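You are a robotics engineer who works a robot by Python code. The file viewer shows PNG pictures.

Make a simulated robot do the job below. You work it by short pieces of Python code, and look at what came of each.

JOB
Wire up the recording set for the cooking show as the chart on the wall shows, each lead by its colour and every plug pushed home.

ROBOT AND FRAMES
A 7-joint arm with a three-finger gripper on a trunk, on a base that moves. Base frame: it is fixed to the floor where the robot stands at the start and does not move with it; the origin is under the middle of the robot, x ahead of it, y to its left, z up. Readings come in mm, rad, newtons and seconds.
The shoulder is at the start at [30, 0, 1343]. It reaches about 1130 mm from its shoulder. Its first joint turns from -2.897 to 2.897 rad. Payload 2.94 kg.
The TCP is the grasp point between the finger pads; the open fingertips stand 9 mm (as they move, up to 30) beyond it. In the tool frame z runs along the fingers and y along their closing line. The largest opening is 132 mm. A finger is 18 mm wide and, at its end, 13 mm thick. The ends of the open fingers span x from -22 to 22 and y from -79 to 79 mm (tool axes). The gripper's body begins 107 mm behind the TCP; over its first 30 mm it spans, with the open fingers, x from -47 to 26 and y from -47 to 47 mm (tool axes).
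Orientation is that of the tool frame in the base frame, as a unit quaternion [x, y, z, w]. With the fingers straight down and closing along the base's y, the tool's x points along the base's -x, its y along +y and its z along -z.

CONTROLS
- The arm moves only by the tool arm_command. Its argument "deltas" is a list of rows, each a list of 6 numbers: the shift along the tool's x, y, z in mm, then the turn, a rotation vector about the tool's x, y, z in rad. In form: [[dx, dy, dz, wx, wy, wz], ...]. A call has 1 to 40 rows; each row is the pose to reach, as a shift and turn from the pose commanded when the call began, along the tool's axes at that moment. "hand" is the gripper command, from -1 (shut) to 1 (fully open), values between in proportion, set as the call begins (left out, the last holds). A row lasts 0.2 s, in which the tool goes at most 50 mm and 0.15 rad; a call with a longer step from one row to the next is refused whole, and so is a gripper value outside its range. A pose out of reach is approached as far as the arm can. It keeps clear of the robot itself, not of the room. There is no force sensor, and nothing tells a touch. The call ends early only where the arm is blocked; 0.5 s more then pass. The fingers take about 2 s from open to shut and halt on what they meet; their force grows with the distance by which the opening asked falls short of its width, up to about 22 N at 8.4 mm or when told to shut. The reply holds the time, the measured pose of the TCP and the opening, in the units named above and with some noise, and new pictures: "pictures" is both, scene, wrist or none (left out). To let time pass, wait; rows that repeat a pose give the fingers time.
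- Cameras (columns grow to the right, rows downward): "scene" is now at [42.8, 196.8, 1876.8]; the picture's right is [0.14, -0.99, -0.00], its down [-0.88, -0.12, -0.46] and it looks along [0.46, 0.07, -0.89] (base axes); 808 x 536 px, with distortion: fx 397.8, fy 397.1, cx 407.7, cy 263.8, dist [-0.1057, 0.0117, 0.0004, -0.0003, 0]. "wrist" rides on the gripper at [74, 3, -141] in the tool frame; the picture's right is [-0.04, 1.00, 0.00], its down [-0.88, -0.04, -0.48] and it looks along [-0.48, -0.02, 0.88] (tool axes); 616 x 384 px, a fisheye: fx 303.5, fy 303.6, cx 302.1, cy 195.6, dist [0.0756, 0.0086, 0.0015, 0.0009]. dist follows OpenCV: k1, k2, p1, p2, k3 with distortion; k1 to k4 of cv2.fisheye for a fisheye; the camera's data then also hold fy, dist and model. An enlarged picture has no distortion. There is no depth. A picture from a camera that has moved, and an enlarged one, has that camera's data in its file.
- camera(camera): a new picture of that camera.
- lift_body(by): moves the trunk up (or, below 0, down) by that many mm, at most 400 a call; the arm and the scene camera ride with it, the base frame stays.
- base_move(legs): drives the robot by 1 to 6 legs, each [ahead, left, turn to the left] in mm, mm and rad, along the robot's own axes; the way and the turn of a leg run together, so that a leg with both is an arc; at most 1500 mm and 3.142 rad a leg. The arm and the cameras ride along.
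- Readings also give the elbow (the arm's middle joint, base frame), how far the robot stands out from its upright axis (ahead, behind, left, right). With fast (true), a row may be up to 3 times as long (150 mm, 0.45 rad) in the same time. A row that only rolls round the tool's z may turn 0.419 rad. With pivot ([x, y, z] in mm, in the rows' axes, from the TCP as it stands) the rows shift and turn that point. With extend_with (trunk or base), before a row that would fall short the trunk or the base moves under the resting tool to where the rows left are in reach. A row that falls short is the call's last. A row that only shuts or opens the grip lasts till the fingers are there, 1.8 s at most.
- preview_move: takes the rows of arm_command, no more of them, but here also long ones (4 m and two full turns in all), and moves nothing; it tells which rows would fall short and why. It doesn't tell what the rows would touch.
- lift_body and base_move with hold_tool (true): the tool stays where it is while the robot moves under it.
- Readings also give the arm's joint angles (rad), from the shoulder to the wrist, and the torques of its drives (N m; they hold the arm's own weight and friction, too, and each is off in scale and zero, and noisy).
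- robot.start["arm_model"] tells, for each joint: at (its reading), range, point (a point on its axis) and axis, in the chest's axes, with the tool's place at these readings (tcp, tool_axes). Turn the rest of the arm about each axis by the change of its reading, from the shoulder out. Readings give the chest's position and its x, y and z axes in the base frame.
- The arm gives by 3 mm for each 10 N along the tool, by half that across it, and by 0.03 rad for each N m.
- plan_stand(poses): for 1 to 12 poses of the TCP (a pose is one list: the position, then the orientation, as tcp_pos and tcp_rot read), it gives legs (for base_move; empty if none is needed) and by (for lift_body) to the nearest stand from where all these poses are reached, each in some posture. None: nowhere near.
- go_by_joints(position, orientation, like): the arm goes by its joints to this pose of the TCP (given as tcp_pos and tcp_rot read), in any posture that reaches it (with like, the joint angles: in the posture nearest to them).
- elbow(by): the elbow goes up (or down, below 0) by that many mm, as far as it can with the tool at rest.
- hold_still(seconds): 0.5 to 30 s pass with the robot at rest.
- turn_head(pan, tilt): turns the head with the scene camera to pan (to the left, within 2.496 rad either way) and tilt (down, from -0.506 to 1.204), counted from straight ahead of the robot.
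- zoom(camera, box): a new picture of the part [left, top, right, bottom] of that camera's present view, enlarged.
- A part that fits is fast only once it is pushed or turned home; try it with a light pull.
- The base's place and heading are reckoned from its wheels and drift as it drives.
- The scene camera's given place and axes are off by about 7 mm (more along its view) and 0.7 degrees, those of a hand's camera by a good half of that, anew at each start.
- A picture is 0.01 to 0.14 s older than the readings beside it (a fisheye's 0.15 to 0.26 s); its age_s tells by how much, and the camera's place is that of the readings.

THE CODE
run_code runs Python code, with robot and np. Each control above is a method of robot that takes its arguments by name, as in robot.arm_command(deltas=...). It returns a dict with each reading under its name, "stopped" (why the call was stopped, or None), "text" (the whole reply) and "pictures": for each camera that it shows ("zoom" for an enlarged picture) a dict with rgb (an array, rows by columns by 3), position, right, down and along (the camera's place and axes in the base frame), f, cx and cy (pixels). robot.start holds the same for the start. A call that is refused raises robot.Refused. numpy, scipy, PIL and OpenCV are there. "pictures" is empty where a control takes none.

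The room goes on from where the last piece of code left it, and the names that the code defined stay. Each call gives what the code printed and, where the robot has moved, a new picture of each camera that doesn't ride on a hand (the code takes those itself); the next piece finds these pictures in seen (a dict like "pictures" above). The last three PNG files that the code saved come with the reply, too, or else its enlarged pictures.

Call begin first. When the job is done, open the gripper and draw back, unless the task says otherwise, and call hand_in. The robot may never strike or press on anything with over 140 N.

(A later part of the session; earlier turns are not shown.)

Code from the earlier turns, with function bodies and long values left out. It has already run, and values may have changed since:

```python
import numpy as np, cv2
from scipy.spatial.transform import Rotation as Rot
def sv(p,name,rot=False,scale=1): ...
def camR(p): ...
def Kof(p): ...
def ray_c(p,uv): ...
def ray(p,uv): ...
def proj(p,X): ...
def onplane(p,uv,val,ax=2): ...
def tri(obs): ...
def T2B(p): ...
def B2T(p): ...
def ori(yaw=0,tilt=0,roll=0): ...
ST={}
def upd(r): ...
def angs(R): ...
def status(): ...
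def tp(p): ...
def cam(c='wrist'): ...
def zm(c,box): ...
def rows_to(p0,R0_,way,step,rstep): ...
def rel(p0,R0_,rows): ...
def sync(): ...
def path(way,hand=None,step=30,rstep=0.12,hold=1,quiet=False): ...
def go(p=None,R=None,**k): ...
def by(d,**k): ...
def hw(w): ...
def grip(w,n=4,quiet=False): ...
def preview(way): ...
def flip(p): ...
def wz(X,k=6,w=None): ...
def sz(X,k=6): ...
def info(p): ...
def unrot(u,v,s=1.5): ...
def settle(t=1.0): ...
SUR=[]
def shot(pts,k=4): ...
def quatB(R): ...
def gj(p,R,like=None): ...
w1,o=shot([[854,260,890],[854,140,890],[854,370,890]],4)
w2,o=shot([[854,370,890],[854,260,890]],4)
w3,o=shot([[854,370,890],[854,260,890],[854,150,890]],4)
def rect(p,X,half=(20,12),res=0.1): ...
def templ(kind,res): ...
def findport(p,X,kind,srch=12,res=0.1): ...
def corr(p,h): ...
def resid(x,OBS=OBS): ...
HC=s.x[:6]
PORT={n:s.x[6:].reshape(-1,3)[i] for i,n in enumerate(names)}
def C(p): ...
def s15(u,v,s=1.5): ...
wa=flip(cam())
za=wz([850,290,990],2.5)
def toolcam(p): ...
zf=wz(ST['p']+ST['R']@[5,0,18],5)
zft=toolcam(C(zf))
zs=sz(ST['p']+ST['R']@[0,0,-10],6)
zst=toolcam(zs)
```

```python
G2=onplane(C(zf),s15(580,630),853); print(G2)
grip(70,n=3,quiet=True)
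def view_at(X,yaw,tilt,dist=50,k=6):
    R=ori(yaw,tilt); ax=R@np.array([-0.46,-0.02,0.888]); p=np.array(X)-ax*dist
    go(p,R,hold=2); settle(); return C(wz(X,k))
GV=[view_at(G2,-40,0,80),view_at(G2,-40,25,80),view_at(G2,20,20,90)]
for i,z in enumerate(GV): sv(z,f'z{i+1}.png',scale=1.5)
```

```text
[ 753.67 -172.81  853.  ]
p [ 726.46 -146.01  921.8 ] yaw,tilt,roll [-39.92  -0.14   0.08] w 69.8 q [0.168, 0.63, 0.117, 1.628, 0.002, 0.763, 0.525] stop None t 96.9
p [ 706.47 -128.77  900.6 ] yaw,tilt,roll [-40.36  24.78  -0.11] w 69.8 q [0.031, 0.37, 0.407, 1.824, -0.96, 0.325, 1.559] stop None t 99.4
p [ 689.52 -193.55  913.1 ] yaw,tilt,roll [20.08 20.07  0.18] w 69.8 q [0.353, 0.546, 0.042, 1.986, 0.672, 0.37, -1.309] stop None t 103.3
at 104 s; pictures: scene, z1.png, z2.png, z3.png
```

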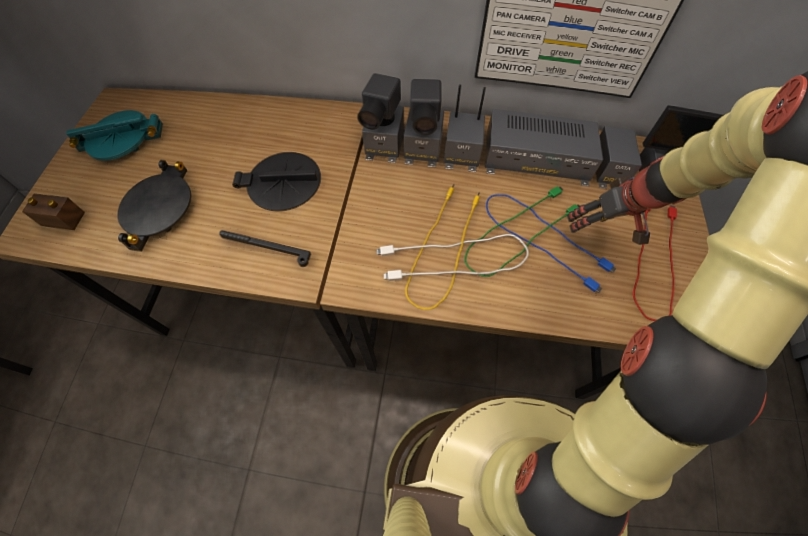

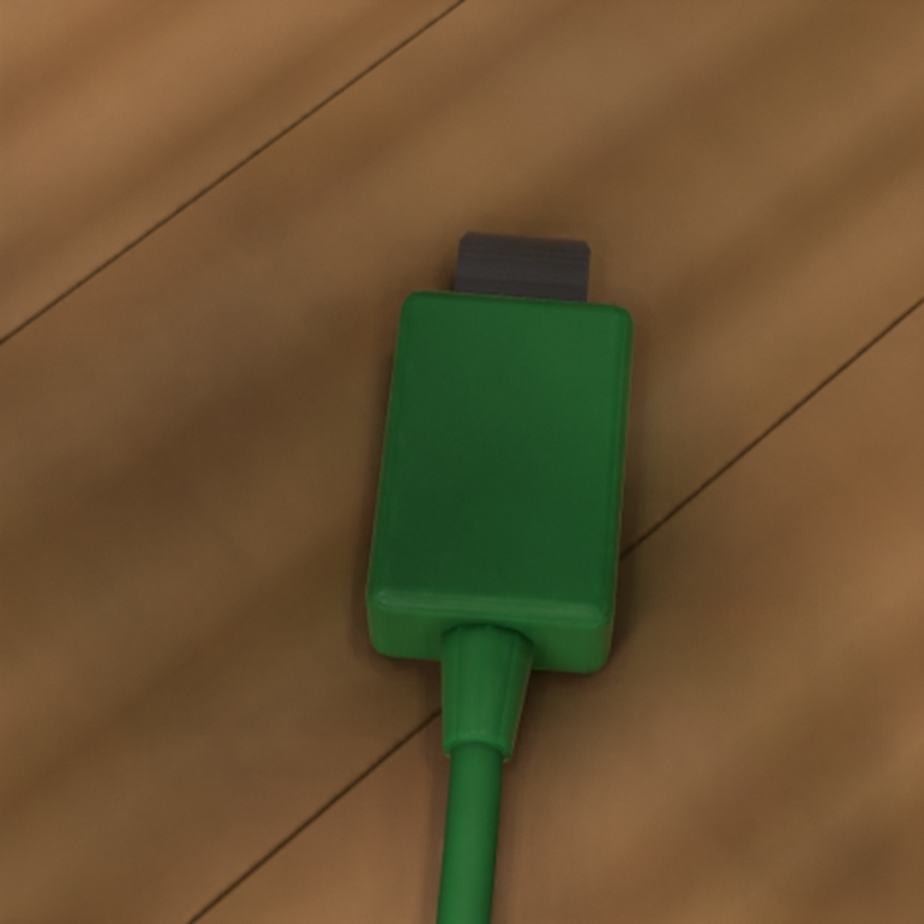

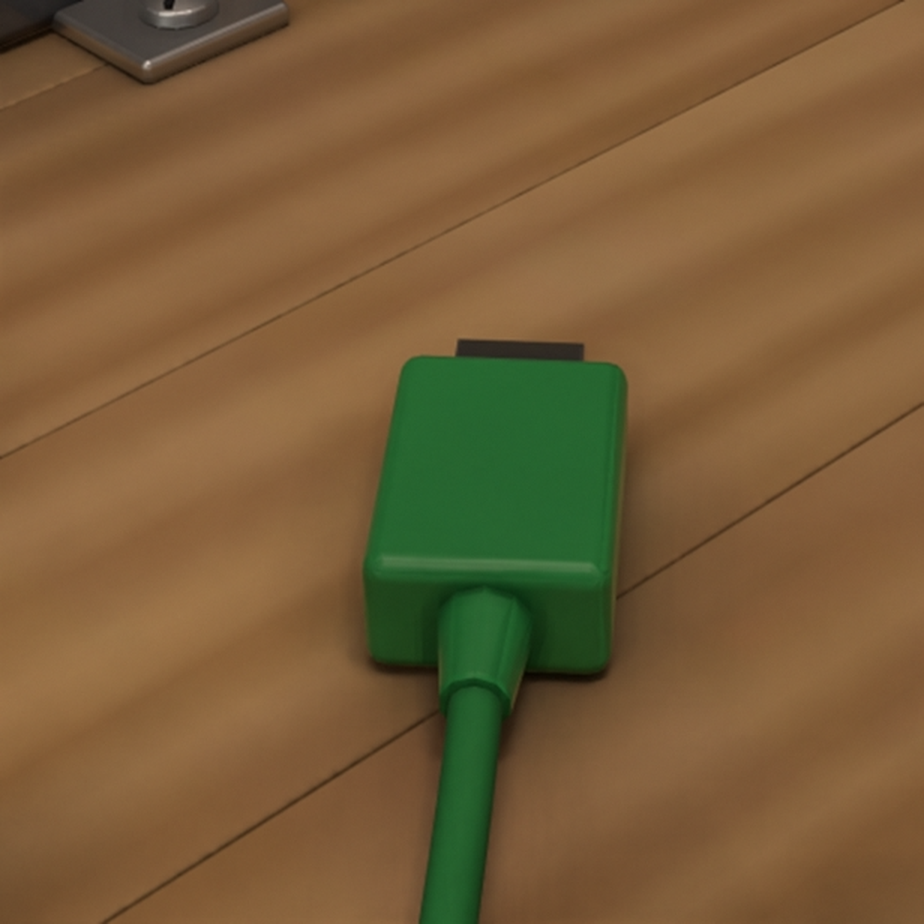

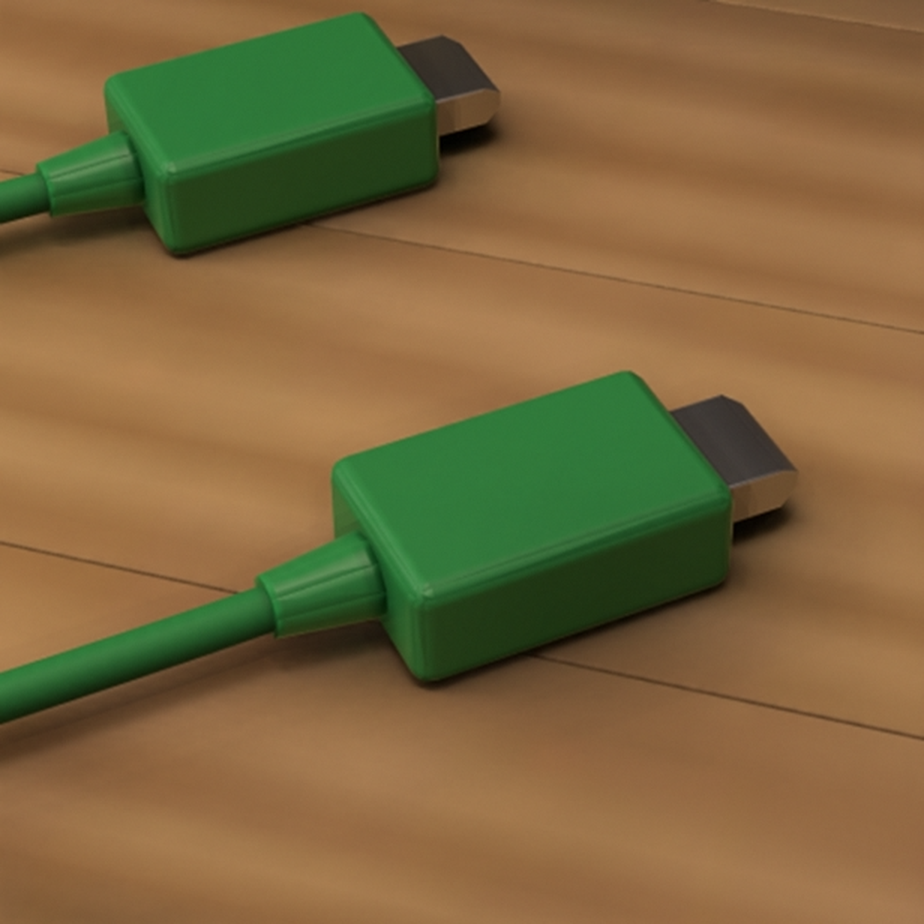

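```python
lib4=r'''
from scipy.optimize import least_squares
from scipy.spatial import ConvexHull
def score(rgb,col):
    a=cv2.GaussianBlur(rgb.astype(np.float32),(0,0),0.7); R,G,B=a[...,0],a[...,1],a[...,2]; S=R+G+B+15
    if col=='green': return (G-R)/S-0.03
    if col=='blue': return (B-R)/S-0.06
    if col=='red': return (R-2.2*G)/S-0.08
    if col=='white': return np.minimum((B-0.72*R)/S,(B-85)/800.)
    if col=='yellow': return np.minimum((0.36*G-B)/S,(R+G-150)/2000.)
def edges(p,col):
    s=score(p['rgb'],col); pts=[]
    a,b=s[:,:-1],s[:,1:]; y,x=np.nonzero((a>0)!=(b>0)); pts.append(np.c_[x+a[y,x]/(a[y,x]-b[y,x]),y])
    a,b=s[:-1],s[1:]; y,x=np.nonzero((a>0)!=(b>0)); pts.append(np.c_[x,y+a[y,x]/(a[y,x]-b[y,x])])
    return np.vstack(pts)
def poseR(ypr): return Rot.from_euler('ZYX',[ypr[0],-ypr[1],ypr[2]],degrees=True).as_matrix()  # yaw, nose-up pitch, roll
def Rypr(R):
    e=Rot.from_matrix(R).as_euler('ZYX',degrees=True); return np.array([e[0],-e[1],e[2]])
_sp=np.array([[np.cos(a)*np.cos(b),np.sin(a)*np.cos(b),np.sin(b)] for a in np.linspace(0,np.pi/2,5) for b in np.linspace(0,np.pi/2,5)])
def boxpts(L,W,H,r):
    return np.vstack([np.array([-L/2,0,0])+np.array([sx,sy,sz])*(np.array([L/2-r,W/2-r,H/2-r])+r*_sp) for sx in(-1,1) for sy in(-1,1) for sz in(-1,1)])
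def pj(p,X):
    c=(X-np.array(p['position']))@camR(p); return np.c_[c[:,0]/c[:,2]*p['f']+p['cx'],c[:,1]/c[:,2]*p['f']+p['cy']]
def sd(uv,E):
    h=ConvexHull(uv); return (E@h.equations[:,:2].T+h.equations[:,2]).max(1)
def tonguepts(Lt,Wt,Ht,c=1.2,cl=2.2):
    return np.array([[x,sy*w,sz*h] for x,w,h in((0,Wt/2,Ht/2),(Lt-cl,Wt/2,Ht/2),(Lt,Wt/2-c,Ht/2-c)) for sy in(-1,1) for sz in(-1,1)])
def relief():
    return np.array([[x,r*np.cos(a),r*np.sin(a)] for x,r in((1,4.3),(-25,4)) for a in np.linspace(0,6.28,12)])
def overlay(p,sets,pts=None,scale=1.5):
    im=cv2.resize(p['rgb'],None,fx=scale,fy=scale,interpolation=cv2.INTER_CUBIC)
    for X,c in sets:
        uv=pj(p,X); uv=(uv+.5)*scale-.5; h=ConvexHull(uv); cv2.polylines(im,[np.round(uv[h.vertices]*16).astype(np.int32)],True,c,1,cv2.LINE_AA,4)
    if pts is not None:
        for q in pts[::4]: cv2.circle(im,tuple(np.round((q+.5)*scale-.5).astype(int)),1,(255,0,255),-1)
    return im
'''
open('lib4.py','w').write(lib4); exec(lib4)
def fit_multi(views,col,x0,dims0,fitdims=True,shift=True):
    Es=[edges(v,col) for v in views]; n=len(views)
    x=np.r_[x0,dims0,np.zeros(2*n)]
    def model(x): 
        R=poseR([x[3],0,0]); d=x[4:8] if fitdims else dims0
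        return boxpts(*d)@R.T+x[:3],(relief()-[d[0],0,0])@R.T+x[:3]
    for th in (40,20,8,4,3):
        M,RL=model(x); sel=[]
        for i,(v,E) in enumerate(zip(views,Es)):
            E2=E-x[8+2*i:10+2*i]; sel.append(E[(abs(sd(pj(v,M),E2))<th)&(sd(pj(v,RL),E2)>3)][::3])
        def f(x):
            M,_=model(x); return np.concatenate([sd(pj(v,M),E-x[8+2*i:10+2*i]) for i,(v,E) in enumerate(zip(views,sel))]+[x[8:]*(0.3 if shift else 30),(x[4:8]-dims0)*.01])
        s=least_squares(f,x,loss='soft_l1',f_scale=1.0); x=s.x
    return x,np.std(s.fun),sel
x,e,sel=fit_multi(GV,'green',[766,-184,848,-41],[32,21,12,1.5]); print(x,e)
R=poseR([x[3],0,0])
for i,v in enumerate(GV):
    v2=dict(v); v2['cx']+=x[8+2*i]; v2['cy']+=x[9+2*i]
    sv(overlay(v2,[(boxpts(*x[4:8])@R.T+x[:3],(255,255,255)),(tonguepts(9,12,4.5)@R.T+x[:3],(255,255,0))],sel[i]),f'z{i+1}.png')
```

```text
[ 764.98 -186.79  848.13  -47.86   31.59   20.51   12.18    2.15   -6.16    8.56   -8.51   11.22    3.56   14.24] 0.56398980195119
at 104 s; pictures: z1.png, z2.png, z3.png
```

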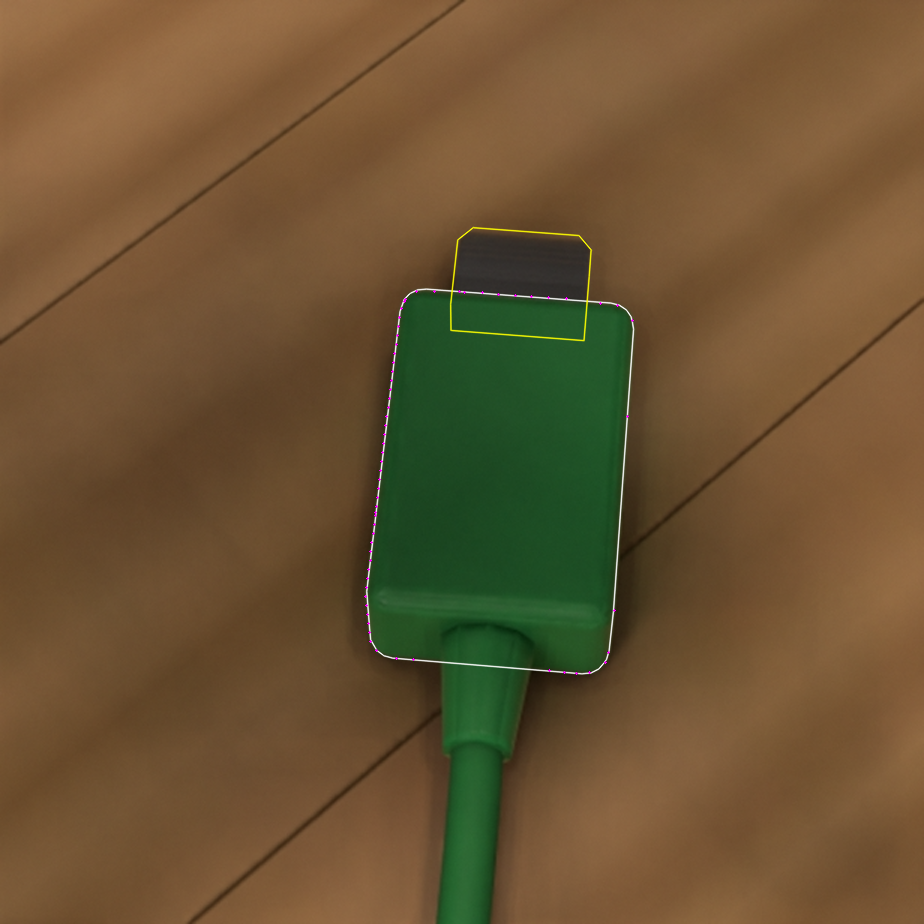

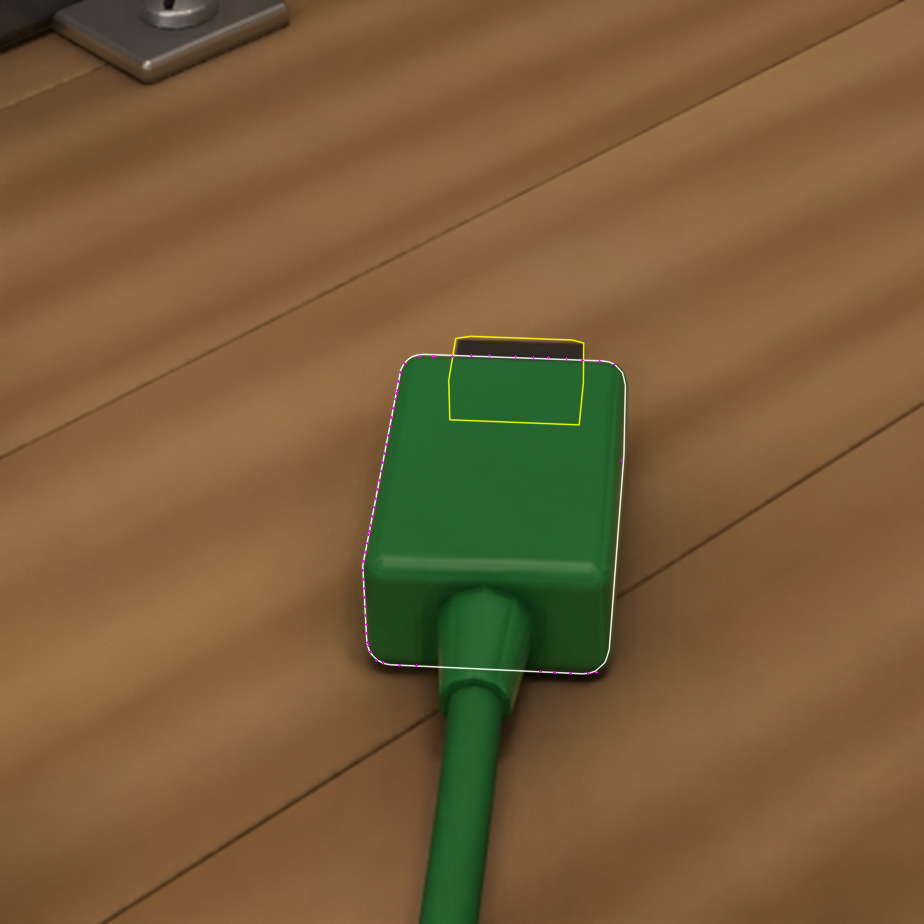

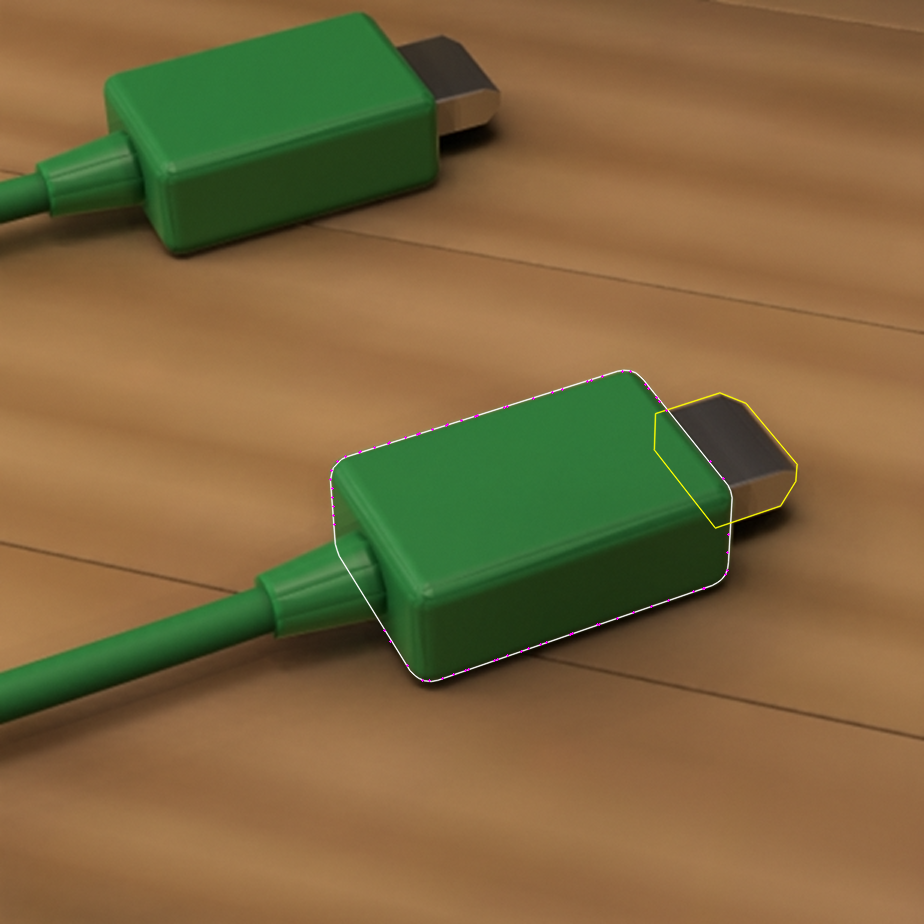

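```python
for zt in (838,840,842,844):
    print(zt,[onplane(GV[i],s15(*uv),zt)[0].round(1) for i,uv in [(0,(190,922)),(0,(922,300)),(1,(107,922)),(1,(922,405)),(2,(0,544)),(2,(922,738))]])
x,e,sel=fit_multi(GV,'green',[765,-187,848,-47],[32,21,12,1.5],shift=False); print(x,e)
ims=[]
for z in SUR:
    if z['view'] in (22.2,28.8,74.9,31.9) and abs(z['X'][1]+80)<200: 
        uv,s_,P=findport(C(z),PORT['PHONES'],'j',4)
        if s_>.8: ims.append(rect(C(z),P-[0,0,25],(15,35),0.1))
sv(np.hstack(ims),'m.png')
```

```text
838 [np.float64(745.0), np.float64(744.9), np.float64(746.0), np.float64(746.2), np.float64(745.1), np.float64(745.2)]
840 [np.float64(744.3), np.float64(744.3), np.float64(744.3), np.float64(744.6), np.float64(743.2), np.float64(743.4)]
842 [np.float64(743.7), np.float64(743.7), np.float64(742.6), np.float64(742.9), np.float64(741.4), np.float64(741.5)]
844 [np.float64(743.1), np.float64(743.0), np.float64(741.0), np.float64(741.3), np.float64(739.5), np.float64(739.7)]
[ 766.37 -187.04  844.42  -47.8    32.04   20.84   12.21    2.18    0.01    1.32   -2.64   -5.91    0.02    0.02] 7.072145805762293
at 104 s; pictures: m.png
```

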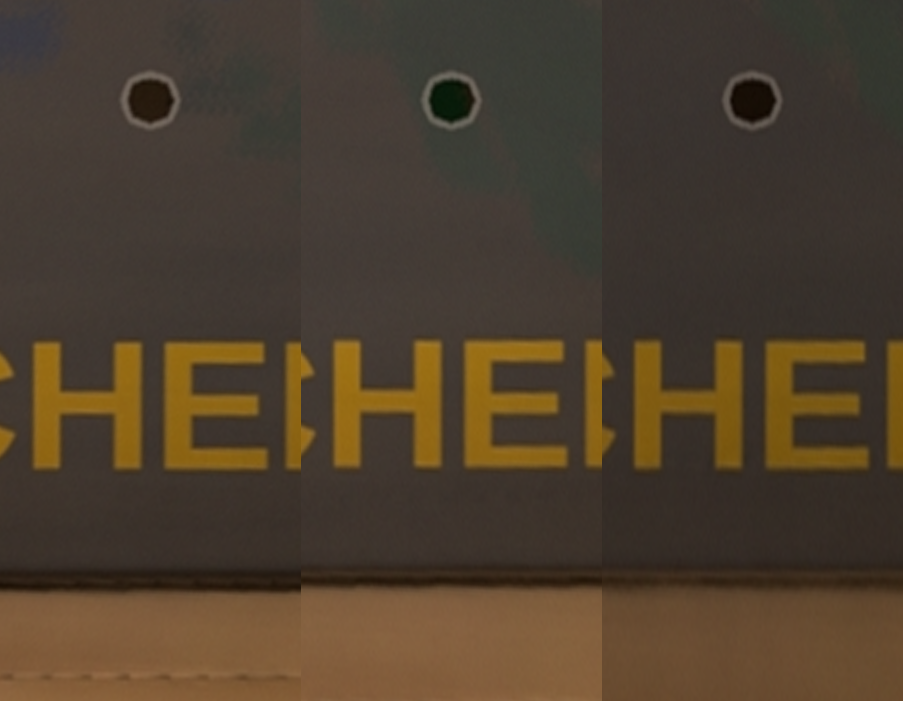

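```python
ZT=839.0; LT=27.8
DIM=dict(green=[32.,20.9,12.1,2.1])
def fine(p,R,tol=0.3,rtol=0.25,n=4,step=30,quiet=False,hold=2):
    "closed loop on the readings"
    p=np.array(p,float)
    for i in range(n):
        dp=p-ST['p']; dR=Rot.from_matrix(R@ST['R'].T).as_rotvec()
        if np.linalg.norm(dp)<tol and np.degrees(np.linalg.norm(dR))<rtol: break
        go(ST['cp']+dp,Rot.from_rotvec(dR).as_matrix()@ST['cR'],hold=hold,quiet=True,step=step); settle(0.5)
    if not quiet: print('fine',i,'err',p-ST['p'],np.degrees(Rot.from_matrix(R@ST['R'].T).as_rotvec()),'q',ST['r']['joint angles'],'w',ST['r']['width'])
def fit1(v,col,pos,ypr,dims,sig_p=(50,50,50),sig_r=(30,3,3),ths=(40,20,8,4,3)):
    E=edges(v,col); x0=np.r_[pos,ypr].astype(float); x=x0.copy(); B=boxpts(*dims); RL0=relief()-[dims[0],0,0]; sg=np.r_[sig_p,sig_r]
    for th in ths:
        R=poseR(x[3:]); S=E[(abs(sd(pj(v,B@R.T+x[:3]),E))<th)&(sd(pj(v,RL0@R.T+x[:3]),E)>4)][::2]
        f=lambda x: np.r_[sd(pj(v,B@poseR(x[3:]).T+x[:3]),S),np.repeat((x-x0)/sg*0.5,36)]
        s=least_squares(f,x,loss='soft_l1',f_scale=0.7); x=s.x
    return x,np.std(s.fun[:len(S)]),S
def showfit(v,x,dims,S,name,Wt=12,extra=[]):
    R=poseR(x[3:]); sv(overlay(v,[(boxpts(*dims)@R.T+x[:3],(255,255,255)),(tonguepts(9,Wt,4.5)@R.T+x[:3],(255,255,0))]+extra,S),name)
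def grasp_pose(pos,yaw,tilt,d,clear,zt=None):
    "tool pose whose fingertip centre is d behind the body's front; lowest corner clear above the table"
    R=ori(yaw,tilt); fw=np.array([np.cos(np.radians(yaw)),np.sin(np.radians(yaw)),0])
    tip=np.array(pos,float)-fw*d; tip[2]=(ZT if zt is None else zt)+clear+22*abs(np.sin(np.radians(tilt)))
    return tip-R[:,2]*LT,R
gpos=np.array([766.2,-187,845]); gyaw=-47.8
p,R=grasp_pose(gpos,gyaw,8,24.5,25)
go(p+[0,0,30],R,hand=hw(36),hold=3); go(p,R,hold=2); settle(0.5); fine(p,R)
v=C(wz(gpos+poseR([gyaw,0,0])@[-14,0,0],5))
x,e,S=fit1(v,'green',gpos,[gyaw,0,0],DIM['green'],sig_r=(30,.3,.3)); print(x,e); showfit(v,x,DIM['green'],S,'z1.png')
```

```text
p [ 748.41 -165.11  923.  ] yaw,tilt,roll [-47.85   7.76   0.2 ] w 35.8 q [0.157, 0.7, -0.065, 1.752, -0.134, 0.644, 0.778] stop None t 106.9
p [ 747.19 -165.05  892.4 ] yaw,tilt,roll [-47.85   7.76   0.2 ] w 35.8 q [0.157, 0.735, -0.04, 1.745, -0.145, 0.593, 0.791] stop None t 108.0
fine 3 err [0.16 0.96 1.29] [ 0.21 -0.04 -0.04] q [0.157, 0.733, -0.04, 1.742, -0.161, 0.599, 0.803] w 35.8
[ 766.66 -186.89  844.38  -47.81    0.03    0.09] 0.43428992982712006
at 113 s; pictures: scene, z1.png
```

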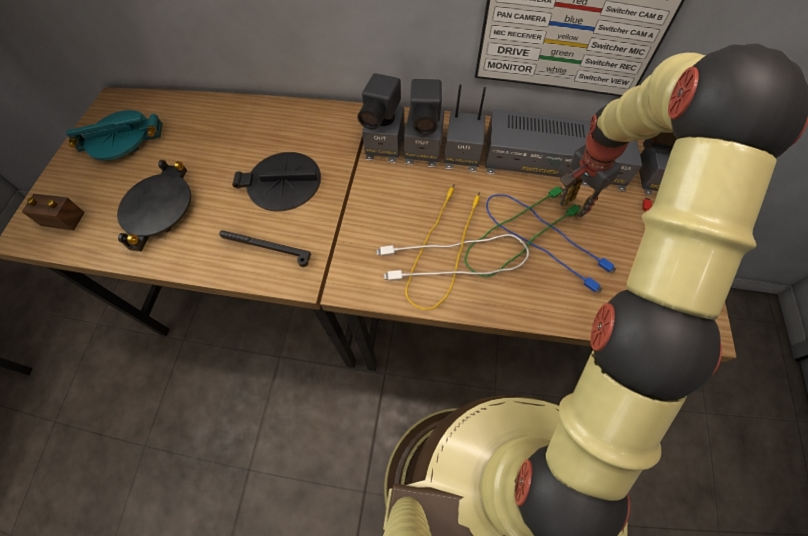

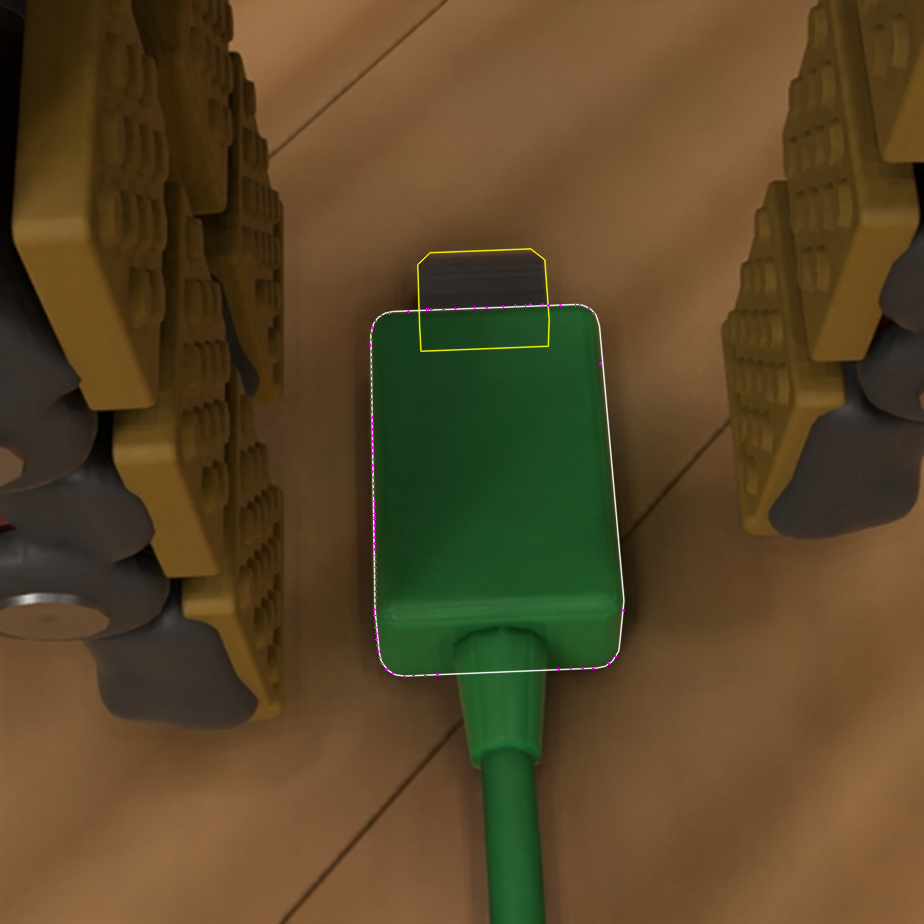

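```python
gpos=x[:3].copy(); gyaw=x[3]
def meas():
    v=C(wz(gpos+poseR([gyaw,0,0])@[-14,0,0],5))
    xx,e,S=fit1(v,'green',gpos,[gyaw,0,0],DIM['green'],sig_r=(30,.3,.3),ths=(20,6,3)); return xx
c0=ST['cp'].copy(); p0=ST['p'].copy()
for d in [(0,0,1)]*4+[(0,0,-1)]*4+[(0,1,0)]*3+[(0,-1,0)]*3+[(1,0,0)]*3+[(-1,0,0)]*3:
    by(d,hold=2,quiet=True); settle(0.5); xx=meas()
    print(ST['cp']-c0,ST['p']-p0,'cam-derived',ST['p']-p0-(xx[:3]-gpos),angs(ST['R']))
```

```text
[0. 0. 1.] [ 0.08 -0.12  0.3 ] cam-derived [ 0.15 -0.1   0.33] [-47.76   8.12  -0.17]
[0. 0. 2.] [ 0.61 -0.95  2.9 ] cam-derived [1.51 0.67 1.78] [-47.76   8.12  -0.17]
[0. 0. 3.] [-0.09 -0.9   3.5 ] cam-derived [ 0.28 -0.78  2.61] [-47.76   8.12  -0.17]
[0. 0. 4.] [0.08 0.39 6.1 ] cam-derived [1.08 0.27 5.55] [-47.76   8.12  -0.17]
[0. 0. 3.] [0.23 0.57 4.5 ] cam-derived [1.04 0.68 3.8 ] [-47.76   8.12  -0.17]
[0. 0. 2.] [-1.07  0.23  2.9 ] cam-derived [-1.03  0.23  2.35] [-47.76   8.12  -0.17]
[0. 0. 1.] [-0.52  0.42  2.4 ] cam-derived [-0.22  0.13  2.48] [-47.76   8.12  -0.17]
[0. 0. 0.] [ 0.49 -0.11  0.9 ] cam-derived [ 2.02 -0.32  1.22] [-47.76   8.12  -0.17]
[0. 1. 0.] [0.34 1.56 1.4 ] cam-derived [1.32 2.53 0.77] [-47.76   8.12  -0.17]
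[0. 2. 0.] [0.14 2.53 0.8 ] cam-derived [0.61 3.59 0.67] [-47.76   8.12  -0.17]
[0. 3. 0.] [0.48 2.66 1.  ] cam-derived [1.12 2.32 0.05] [-47.76   8.12  -0.17]
[0. 2. 0.] [0.91 2.77 2.4 ] cam-derived [1.88 3.44 1.63] [-47.76   8.12  -0.17]
[0. 1. 0.] [0.46 0.72 0.  ] cam-derived [ 1.61  2.   -0.23] [-47.76   8.12  -0.17]
[0. 0. 0.] [ 1.05 -0.33  0.5 ] cam-derived [ 1.4  -0.34  0.8 ] [-47.76   8.12  -0.17]
[1. 0. 0.] [ 1.13 -0.45  2.2 ] cam-derived [2.37 0.6  2.2 ] [-47.76   8.12  -0.17]
[2. 0. 0.] [ 2.15  0.45 -0.2 ] cam-derived [ 2.62  0.4  -0.49] [-47.76   8.12  -0.17]
[3. 0. 0.] [3.17 0.95 0.5 ] cam-derived [ 6.11  1.8  -0.69] [-47.76   8.12  -0.17]
[2. 0. 0.] [3.41 1.1  1.3 ] cam-derived [4.86 1.05 1.14] [-47.76   8.12  -0.17]
[1. 0. 0.] [0.28 0.35 1.7 ] cam-derived [1.34 0.36 1.58] [-47.76   8.12  -0.17]
[0. 0. 0.] [0.1  1.41 1.3 ] cam-derived [0.1  3.15 0.97] [-47.76   8.12  -0.17]
at 138 s; pictures: scene, 271_zoom.png, 275_zoom.png, 279_zoom.png
```

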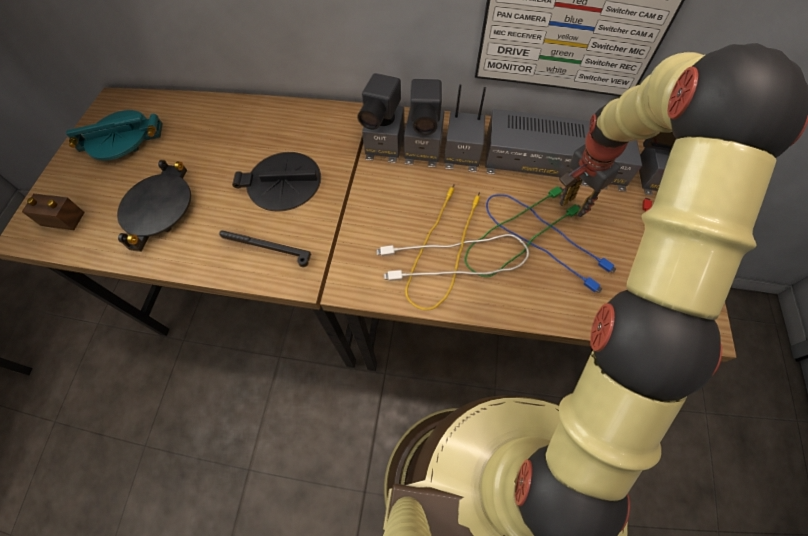

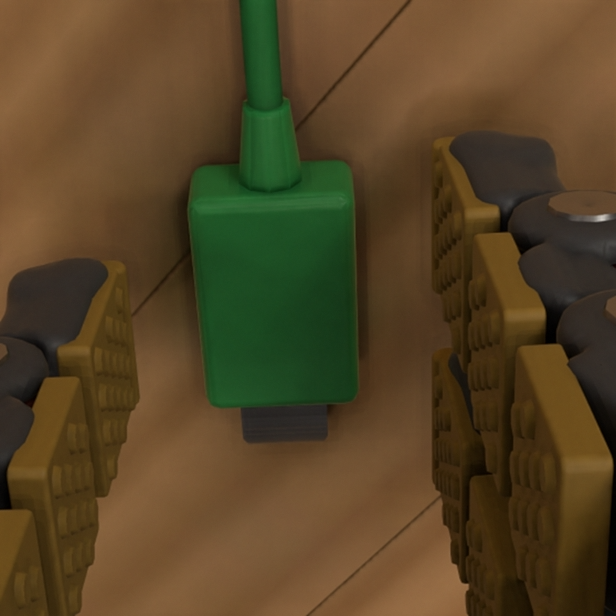

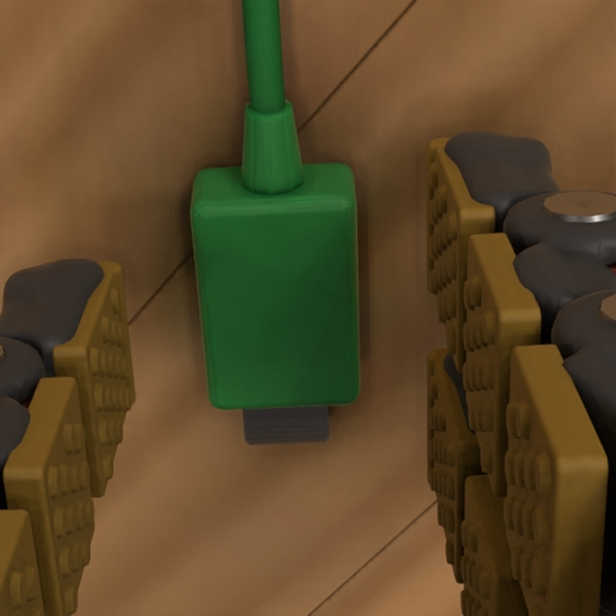

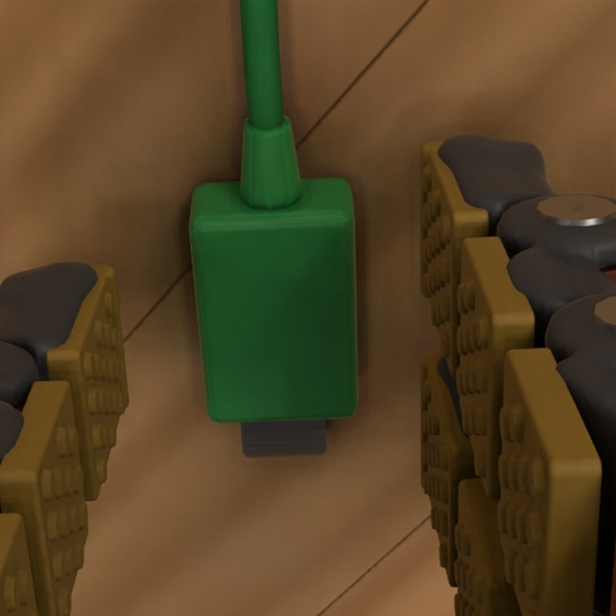

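```python
def pr(tag):
    xx=meas(); print(tag,ST['r']['time_s'],ST['cp']-c0,ST['p']-p0,'cam',ST['p']-p0-(xx[:3]-gpos),ST['r']['chest position'],ST['r']['joint angles'])
for d,h in [((0,0,1),2),((0,0,0),0),((0,0,0),0),((0,0,0),8),((0,1,0),0)]:
    by(d,hold=h,quiet=True); pr('move')
    for i in range(4):
        settle(0.5); pr('  hold')
sv(np.zeros((8,8,3),np.uint8),'n.png')
```

```text
move 138.2 [0. 0. 1.] [0.87 0.22 2.9 ] cam [1.6  0.32 2.5 ] [83.1, -21.2, 1138.3] [0.155, 0.728, -0.037, 1.74, -0.159, 0.6, 0.803]
  hold 138.7 [0. 0. 1.] [0.96 0.2  2.8 ] cam [1.58 0.38 2.47] [83.1, -21.2, 1138.3] [0.155, 0.728, -0.037, 1.74, -0.159, 0.6, 0.803]
  hold 139.2 [0. 0. 1.] [0.99 0.3  2.8 ] cam [1.63 0.29 2.26] [83.1, -21.2, 1138.3] [0.155, 0.728, -0.037, 1.74, -0.159, 0.6, 0.803]
  hold 139.7 [0. 0. 1.] [0.99 0.3  2.8 ] cam [1.62 0.31 2.29] [83.1, -21.2, 1138.2] [0.155, 0.728, -0.037, 1.74, -0.159, 0.6, 0.803]
  hold 140.2 [0. 0. 1.] [0.96 0.2  2.8 ] cam [1.6  0.19 2.29] [83.1, -21.2, 1138.2] [0.155, 0.728, -0.037, 1.74, -0.159, 0.6, 0.803]
move 140.5 [0. 0. 1.] [0.99 0.3  2.8 ] cam [1.63 0.29 2.26] [83.1, -21.2, 1138.3] [0.155, 0.728, -0.037, 1.74, -0.159, 0.6, 0.803]
  hold 141.0 [0. 0. 1.] [0.99 0.3  2.8 ] cam [1.62 0.31 2.3 ] [83.1, -21.2, 1138.2] [0.155, 0.728, -0.037, 1.74, -0.159, 0.6, 0.803]
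  hold 141.5 [0. 0. 1.] [0.96 0.2  2.8 ] cam [1.61 0.19 2.29] [83.1, -21.2, 1138.2] [0.155, 0.728, -0.037, 1.74, -0.159, 0.6, 0.803]
  hold 142.0 [0. 0. 1.] [0.96 0.2  2.8 ] cam [1.59 0.2  2.28] [83.1, -21.2, 1138.3] [0.155, 0.728, -0.037, 1.74, -0.159, 0.6, 0.803]
  hold 142.6 [0. 0. 1.] [0.96 0.2  2.8 ] cam [1.59 0.37 2.46] [83.1, -21.2, 1138.3] [0.155, 0.728, -0.037, 1.74, -0.159, 0.6, 0.803]
move 142.8 [0. 0. 1.] [0.99 0.3  2.8 ] cam [1.63 0.29 2.28] [83.1, -21.2, 1138.3] [0.155, 0.728, -0.037, 1.74, -0.159, 0.6, 0.803]
  hold 143.3 [0. 0. 1.] [0.96 0.2  2.8 ] cam [1.6  0.37 2.45] [83.1, -21.2, 1138.2] [0.155, 0.728, -0.037, 1.74, -0.159, 0.6, 0.803]
  hold 143.8 [0. 0. 1.] [0.99 0.3  2.8 ] cam [1.62 0.29 2.28] [83.1, -21.2, 1138.3] [0.155, 0.728, -0.037, 1.74, -0.159, 0.6, 0.803]
  hold 144.3 [0. 0. 1.] [0.99 0.3  2.8 ] cam [1.63 0.27 2.24] [83.1, -21.2, 1138.3] [0.155, 0.728, -0.037, 1.74, -0.159, 0.6, 0.803]
  hold 144.8 [0. 0. 1.] [0.99 0.3  2.8 ] cam [1.61 0.32 2.31] [83.1, -21.2, 1138.3] [0.155, 0.728, -0.037, 1.74, -0.159, 0.6, 0.803]
move 146.7 [0. 0. 1.] [0.96 0.2  2.8 ] cam [1.59 0.36 2.45] [83.1, -21.2, 1138.3] [0.155, 0.728, -0.037, 1.74, -0.159, 0.6, 0.803]
  hold 147.2 [0. 0. 1.] [0.96 0.2  2.8 ] cam [1.59 0.19 2.28] [83.1, -21.2, 1138.3] [0.155, 0.728, -0.037, 1.74, -0.159, 0.6, 0.803]
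  hold 147.7 [0. 0. 1.] [0.99 0.3  2.8 ] cam [1.63 0.28 2.26] [83.1, -21.2, 1138.3] [0.155, 0.728, -0.037, 1.74, -0.159, 0.6, 0.803]
  hold 148.2 [0. 0. 1.] [0.99 0.3  2.8 ] cam [1.63 0.29 2.27] [83.1, -21.2, 1138.3] [0.155, 0.728, -0.037, 1.74, -0.159, 0.6, 0.803]
  hold 148.8 [0. 0. 1.] [0.99 0.3  2.8 ] cam [1.63 0.29 2.24] [83.1, -21.2, 1138.2] [0.155, 0.728, -0.037, 1.74, -0.159, 0.6, 0.803]
move 149.3 [0. 1. 1.] [-1.53  0.95  2.7 ] cam [-1.16  0.13  2.18] [83.1, -21.2, 1138.3] [0.154, 0.728, -0.037, 1.742, -0.161, 0.6, 0.805]
  hold 149.8 [0. 1. 1.] [-1.56  0.85  2.7 ] cam [-1.26  1.03  2.35] [83.1, -21.2, 1138.2] [0.154, 0.728, -0.037, 1.742, -0.161, 0.602, 0.805]
  hold 150.3 [0. 1. 1.] [-1.56  0.85  2.7 ] cam [-1.23  0.98  2.37] [83.1, -21.2, 1138.3] [0.154, 0.728, -0.037, 1.742, -0.161, 0.602, 0.805]
  hold 150.8 [0. 1. 1.] [-1.56  0.85  2.7 ] cam [-1.23  1.    2.38] [83.1, -21.2, 1138.3] [0.154, 0.728, -0.037, 1.742, -0.161, 0.602, 0.805]
  hold 151.3 [0. 1. 1.] [-1.56  0.85  2.7 ] cam [-1.22  0.97  2.34] [83.1, -21.2, 1138.3] [0.154, 0.728, -0.037, 1.742, -0.161, 0.602, 0.805]
at 151 s; pictures: scene, n.png
```

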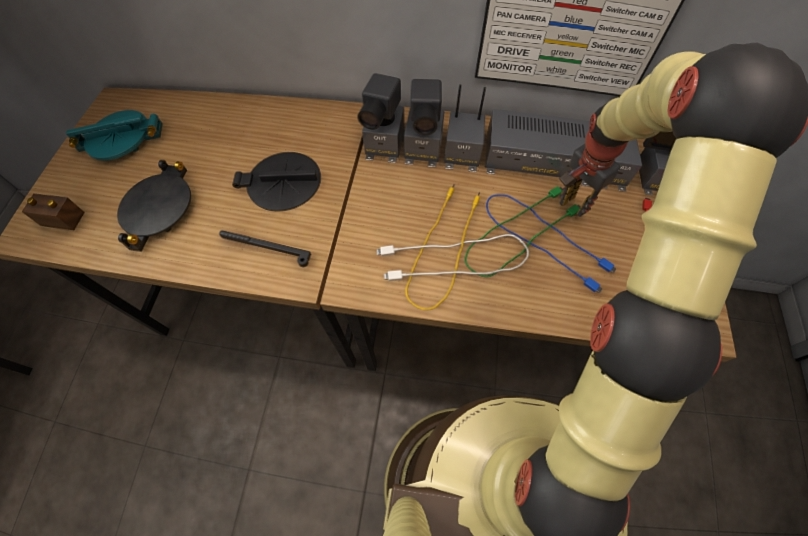

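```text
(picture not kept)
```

```python
def pr(tag):
    xx=meas(); c=ST['p']-p0-(xx[:3]-gpos); print(tag,ST['cp']-c0,'read-cmd',ST['p']-p0-(ST['cp']-c0),'cam-cmd',c-(ST['cp']-c0),ST['r']['joint angles'],ST['r']['tcp_rot'])
for s_ in (0.02,0.02,0.02,0.1,0.1,0.1,0.1,0.25,0.25,0.25,0.25,0.25,0.25):
    by((s_,0,0),hold=2,quiet=True); settle(0.5); pr('step %.2f'%s_)
for k in range(6):
    by((3*(-1)**(k+1),0,0),step=0.2,hold=2,quiet=True); settle(0.5); pr('slow')
sv(np.zeros((8,8,3),np.uint8),'n.png')
```

```text
step 0.02 [0.02 1.   1.  ] read-cmd [-1.58 -0.15  1.7 ] cam-cmd [-1.25  0.02  1.5 ] [0.154, 0.728, -0.037, 1.742, -0.161, 0.602, 0.805] [0.304, 0.95, -0.023, 0.067]
step 0.02 [0.04 1.   1.  ] read-cmd [-1.6  -0.15  1.7 ] cam-cmd [-1.27 -0.01  1.41] [0.154, 0.728, -0.037, 1.742, -0.161, 0.602, 0.805] [0.304, 0.95, -0.023, 0.067]
step 0.02 [0.06 1.   1.  ] read-cmd [-1.62 -0.15  1.7 ] cam-cmd [-1.28  0.03  1.51] [0.154, 0.728, -0.037, 1.742, -0.161, 0.602, 0.805] [0.304, 0.95, -0.023, 0.067]
step 0.10 [0.16 1.   1.  ] read-cmd [-1.72 -0.15  1.7 ] cam-cmd [-1.39  0.02  1.5 ] [0.154, 0.728, -0.037, 1.742, -0.161, 0.602, 0.805] [0.304, 0.95, -0.023, 0.067]
step 0.10 [0.26 1.   1.  ] read-cmd [-0.15  2.35  0.8 ] cam-cmd [ 0.98  2.11 -0.22] [0.154, 0.73, -0.037, 1.738, -0.159, 0.602, 0.806] [0.304, 0.95, -0.023, 0.067]
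step 0.10 [0.36 1.   1.  ] read-cmd [-0.25  2.35  0.8 ] cam-cmd [ 0.89  2.11 -0.24] [0.154, 0.73, -0.037, 1.738, -0.159, 0.602, 0.806] [0.304, 0.95, -0.023, 0.067]
step 0.10 [0.46 1.   1.  ] read-cmd [-0.35  2.35  0.8 ] cam-cmd [ 0.8   2.11 -0.27] [0.154, 0.73, -0.037, 1.738, -0.159, 0.602, 0.806] [0.304, 0.95, -0.023, 0.067]
step 0.25 [0.71 1.   1.  ] read-cmd [-0.6   2.35  0.8 ] cam-cmd [ 0.52  2.13 -0.22] [0.154, 0.73, -0.037, 1.738, -0.159, 0.602, 0.806] [0.304, 0.95, -0.023, 0.067]
step 0.25 [0.96 1.   1.  ] read-cmd [-0.87  2.25  0.8 ] cam-cmd [ 0.25  2.18 -0.05] [0.154, 0.73, -0.037, 1.738, -0.159, 0.602, 0.806] [0.304, 0.95, -0.023, 0.067]
step 0.25 [1.21 1.   1.  ] read-cmd [-1.12  2.25  0.8 ] cam-cmd [ 0.01  2.17 -0.09] [0.154, 0.73, -0.037, 1.738, -0.159, 0.602, 0.806] [0.304, 0.95, -0.023, 0.067]
step 0.25 [1.46 1.   1.  ] read-cmd [1.33 1.46 1.4 ] cam-cmd [0.35 1.07 0.92] [0.154, 0.731, -0.037, 1.735, -0.159, 0.604, 0.805] [0.304, 0.95, -0.023, 0.067]
step 0.25 [1.71 1.   1.  ] read-cmd [1.08 1.46 1.4 ] cam-cmd [0.08 1.07 0.95] [0.154, 0.731, -0.037, 1.735, -0.159, 0.604, 0.805] [0.304, 0.95, -0.023, 0.067]
step 0.25 [1.96 1.   1.  ] read-cmd [0.85 1.56 1.4 ] cam-cmd [-0.19  1.08  0.93] [0.154, 0.731, -0.037, 1.735, -0.159, 0.604, 0.805] [0.304, 0.95, -0.023, 0.067]
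slow [-1.04  1.    1.  ] read-cmd [0.91 1.69 1.9 ] cam-cmd [1.74 1.42 2.57] [0.154, 0.728, -0.035, 1.74, -0.159, 0.6, 0.805] [0.304, 0.95, -0.023, 0.067]
slow [1.96 1.   1.  ] read-cmd [0.12 0.08 0.5 ] cam-cmd [ 0.09 -0.32 -0.03] [0.154, 0.731, -0.035, 1.733, -0.159, 0.604, 0.805] [0.304, 0.95, -0.023, 0.067]
slow [-1.04  1.    1.  ] read-cmd [ 1.52 -0.18  1.2 ] cam-cmd [1.88 0.78 1.55] [0.155, 0.728, -0.033, 1.738, -0.159, 0.6, 0.803] [0.304, 0.95, -0.023, 0.067]
slow [1.96 1.   1.  ] read-cmd [0.86 1.15 0.9 ] cam-cmd [2.47 1.13 0.56] [0.154, 0.733, -0.035, 1.73, -0.159, 0.606, 0.803] [0.304, 0.95, -0.023, 0.067]
slow [-1.04  1.    1.  ] read-cmd [ 0.72 -0.11  2.3 ] cam-cmd [ 1.27 -0.16  2.09] [0.155, 0.724, -0.031, 1.74, -0.159, 0.6, 0.805] [0.304, 0.95, -0.023, 0.067]
slow [1.96 1.   1.  ] read-cmd [1.18 0.26 0.5 ] cam-cmd [ 1.36  1.46 -0.65] [0.154, 0.731, -0.033, 1.73, -0.159, 0.606, 0.805] [0.304, 0.95, -0.023, 0.067]
at 191 s; pictures: scene, n.png
```

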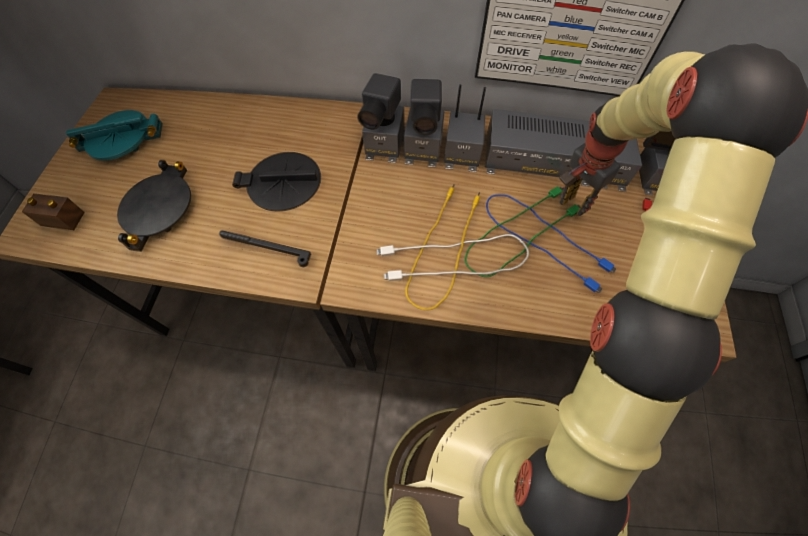

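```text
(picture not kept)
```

```python
def see_plug(col,pos,ypr,k=5,sig_r=(30,.3,.3),ths=(40,20,8,4,3),name=None,sig_p=(50,50,50)):
    v=C(wz(np.array(pos)+poseR(ypr)@[-12,0,0],k))
    x,e,S=fit1(v,col,pos,ypr,DIM[col],sig_r=sig_r,ths=ths,sig_p=sig_p)
    if name: showfit(v,x,DIM[col],S,name,Wt=12 if col=='green' else 14)
    return x,e,v
def intool(x):
    "plug pose in tool axes: position, rotation"
    return ST['R'].T@(x[:3]-ST['p']), ST['R'].T@poseR(x[3:])
def nudge(dp,dR=None,hold=2):
    R=ST['cR'] if dR is None else dR@ST['cR']
    go(ST['cp']+dp,R,hold=hold,quiet=True,step=10); settle(0.5)
def descend(col,x,tilt,d,clear=0.8,n=6):
    for i in range(n):
        p,R=grasp_pose(x[:3],x[3],tilt,d,clear,zt=x[2]-DIM[col][2]/2)
        dp=p-ST['p']; l=poseR([x[3],0,0]).T@dp; print('  need (fwd,left,up)',l,'yaw',x[3]-angs(ST['R'])[0])
        if abs(l[0])<0.9 and abs(l[1])<1.2 and abs(l[2])<0.7: break
        if l[2]<-10: dp[2]+=4
        elif np.linalg.norm(dp)<3: dp*=max(0.7,1.3/np.linalg.norm(dp))
        nudge(dp)
        x,e,v=see_plug(col,x[:3],[x[3],0,0],name='z1.png')
    return x
x,e,v=see_plug('green',gpos,[gyaw,0,0])
x=descend('green',x,8,24.5); print(x, intool(x)[0])
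```

```text
need (fwd,left,up) [ -0.68  -2.89 -24.16] yaw -0.2245936944365141
  need (fwd,left,up) [-0.09  1.77 -4.59] yaw -0.08348394799412517
  need (fwd,left,up) [ 0.41 -0.89 -3.34] yaw -0.3018127490316047
  need (fwd,left,up) [-0.56 -0.87 -2.35] yaw -0.15590063046745684
  need (fwd,left,up) [-0.99 -2.72 -1.21] yaw -0.47433380914804957
  need (fwd,left,up) [-0.65 -0.87 -2.3 ] yaw -0.1477644356249499
[ 766.46 -186.95  844.71  -48.05    0.06    0.11] [-24.63   0.14  31.53]
at 199 s; pictures: scene, z1.png
```

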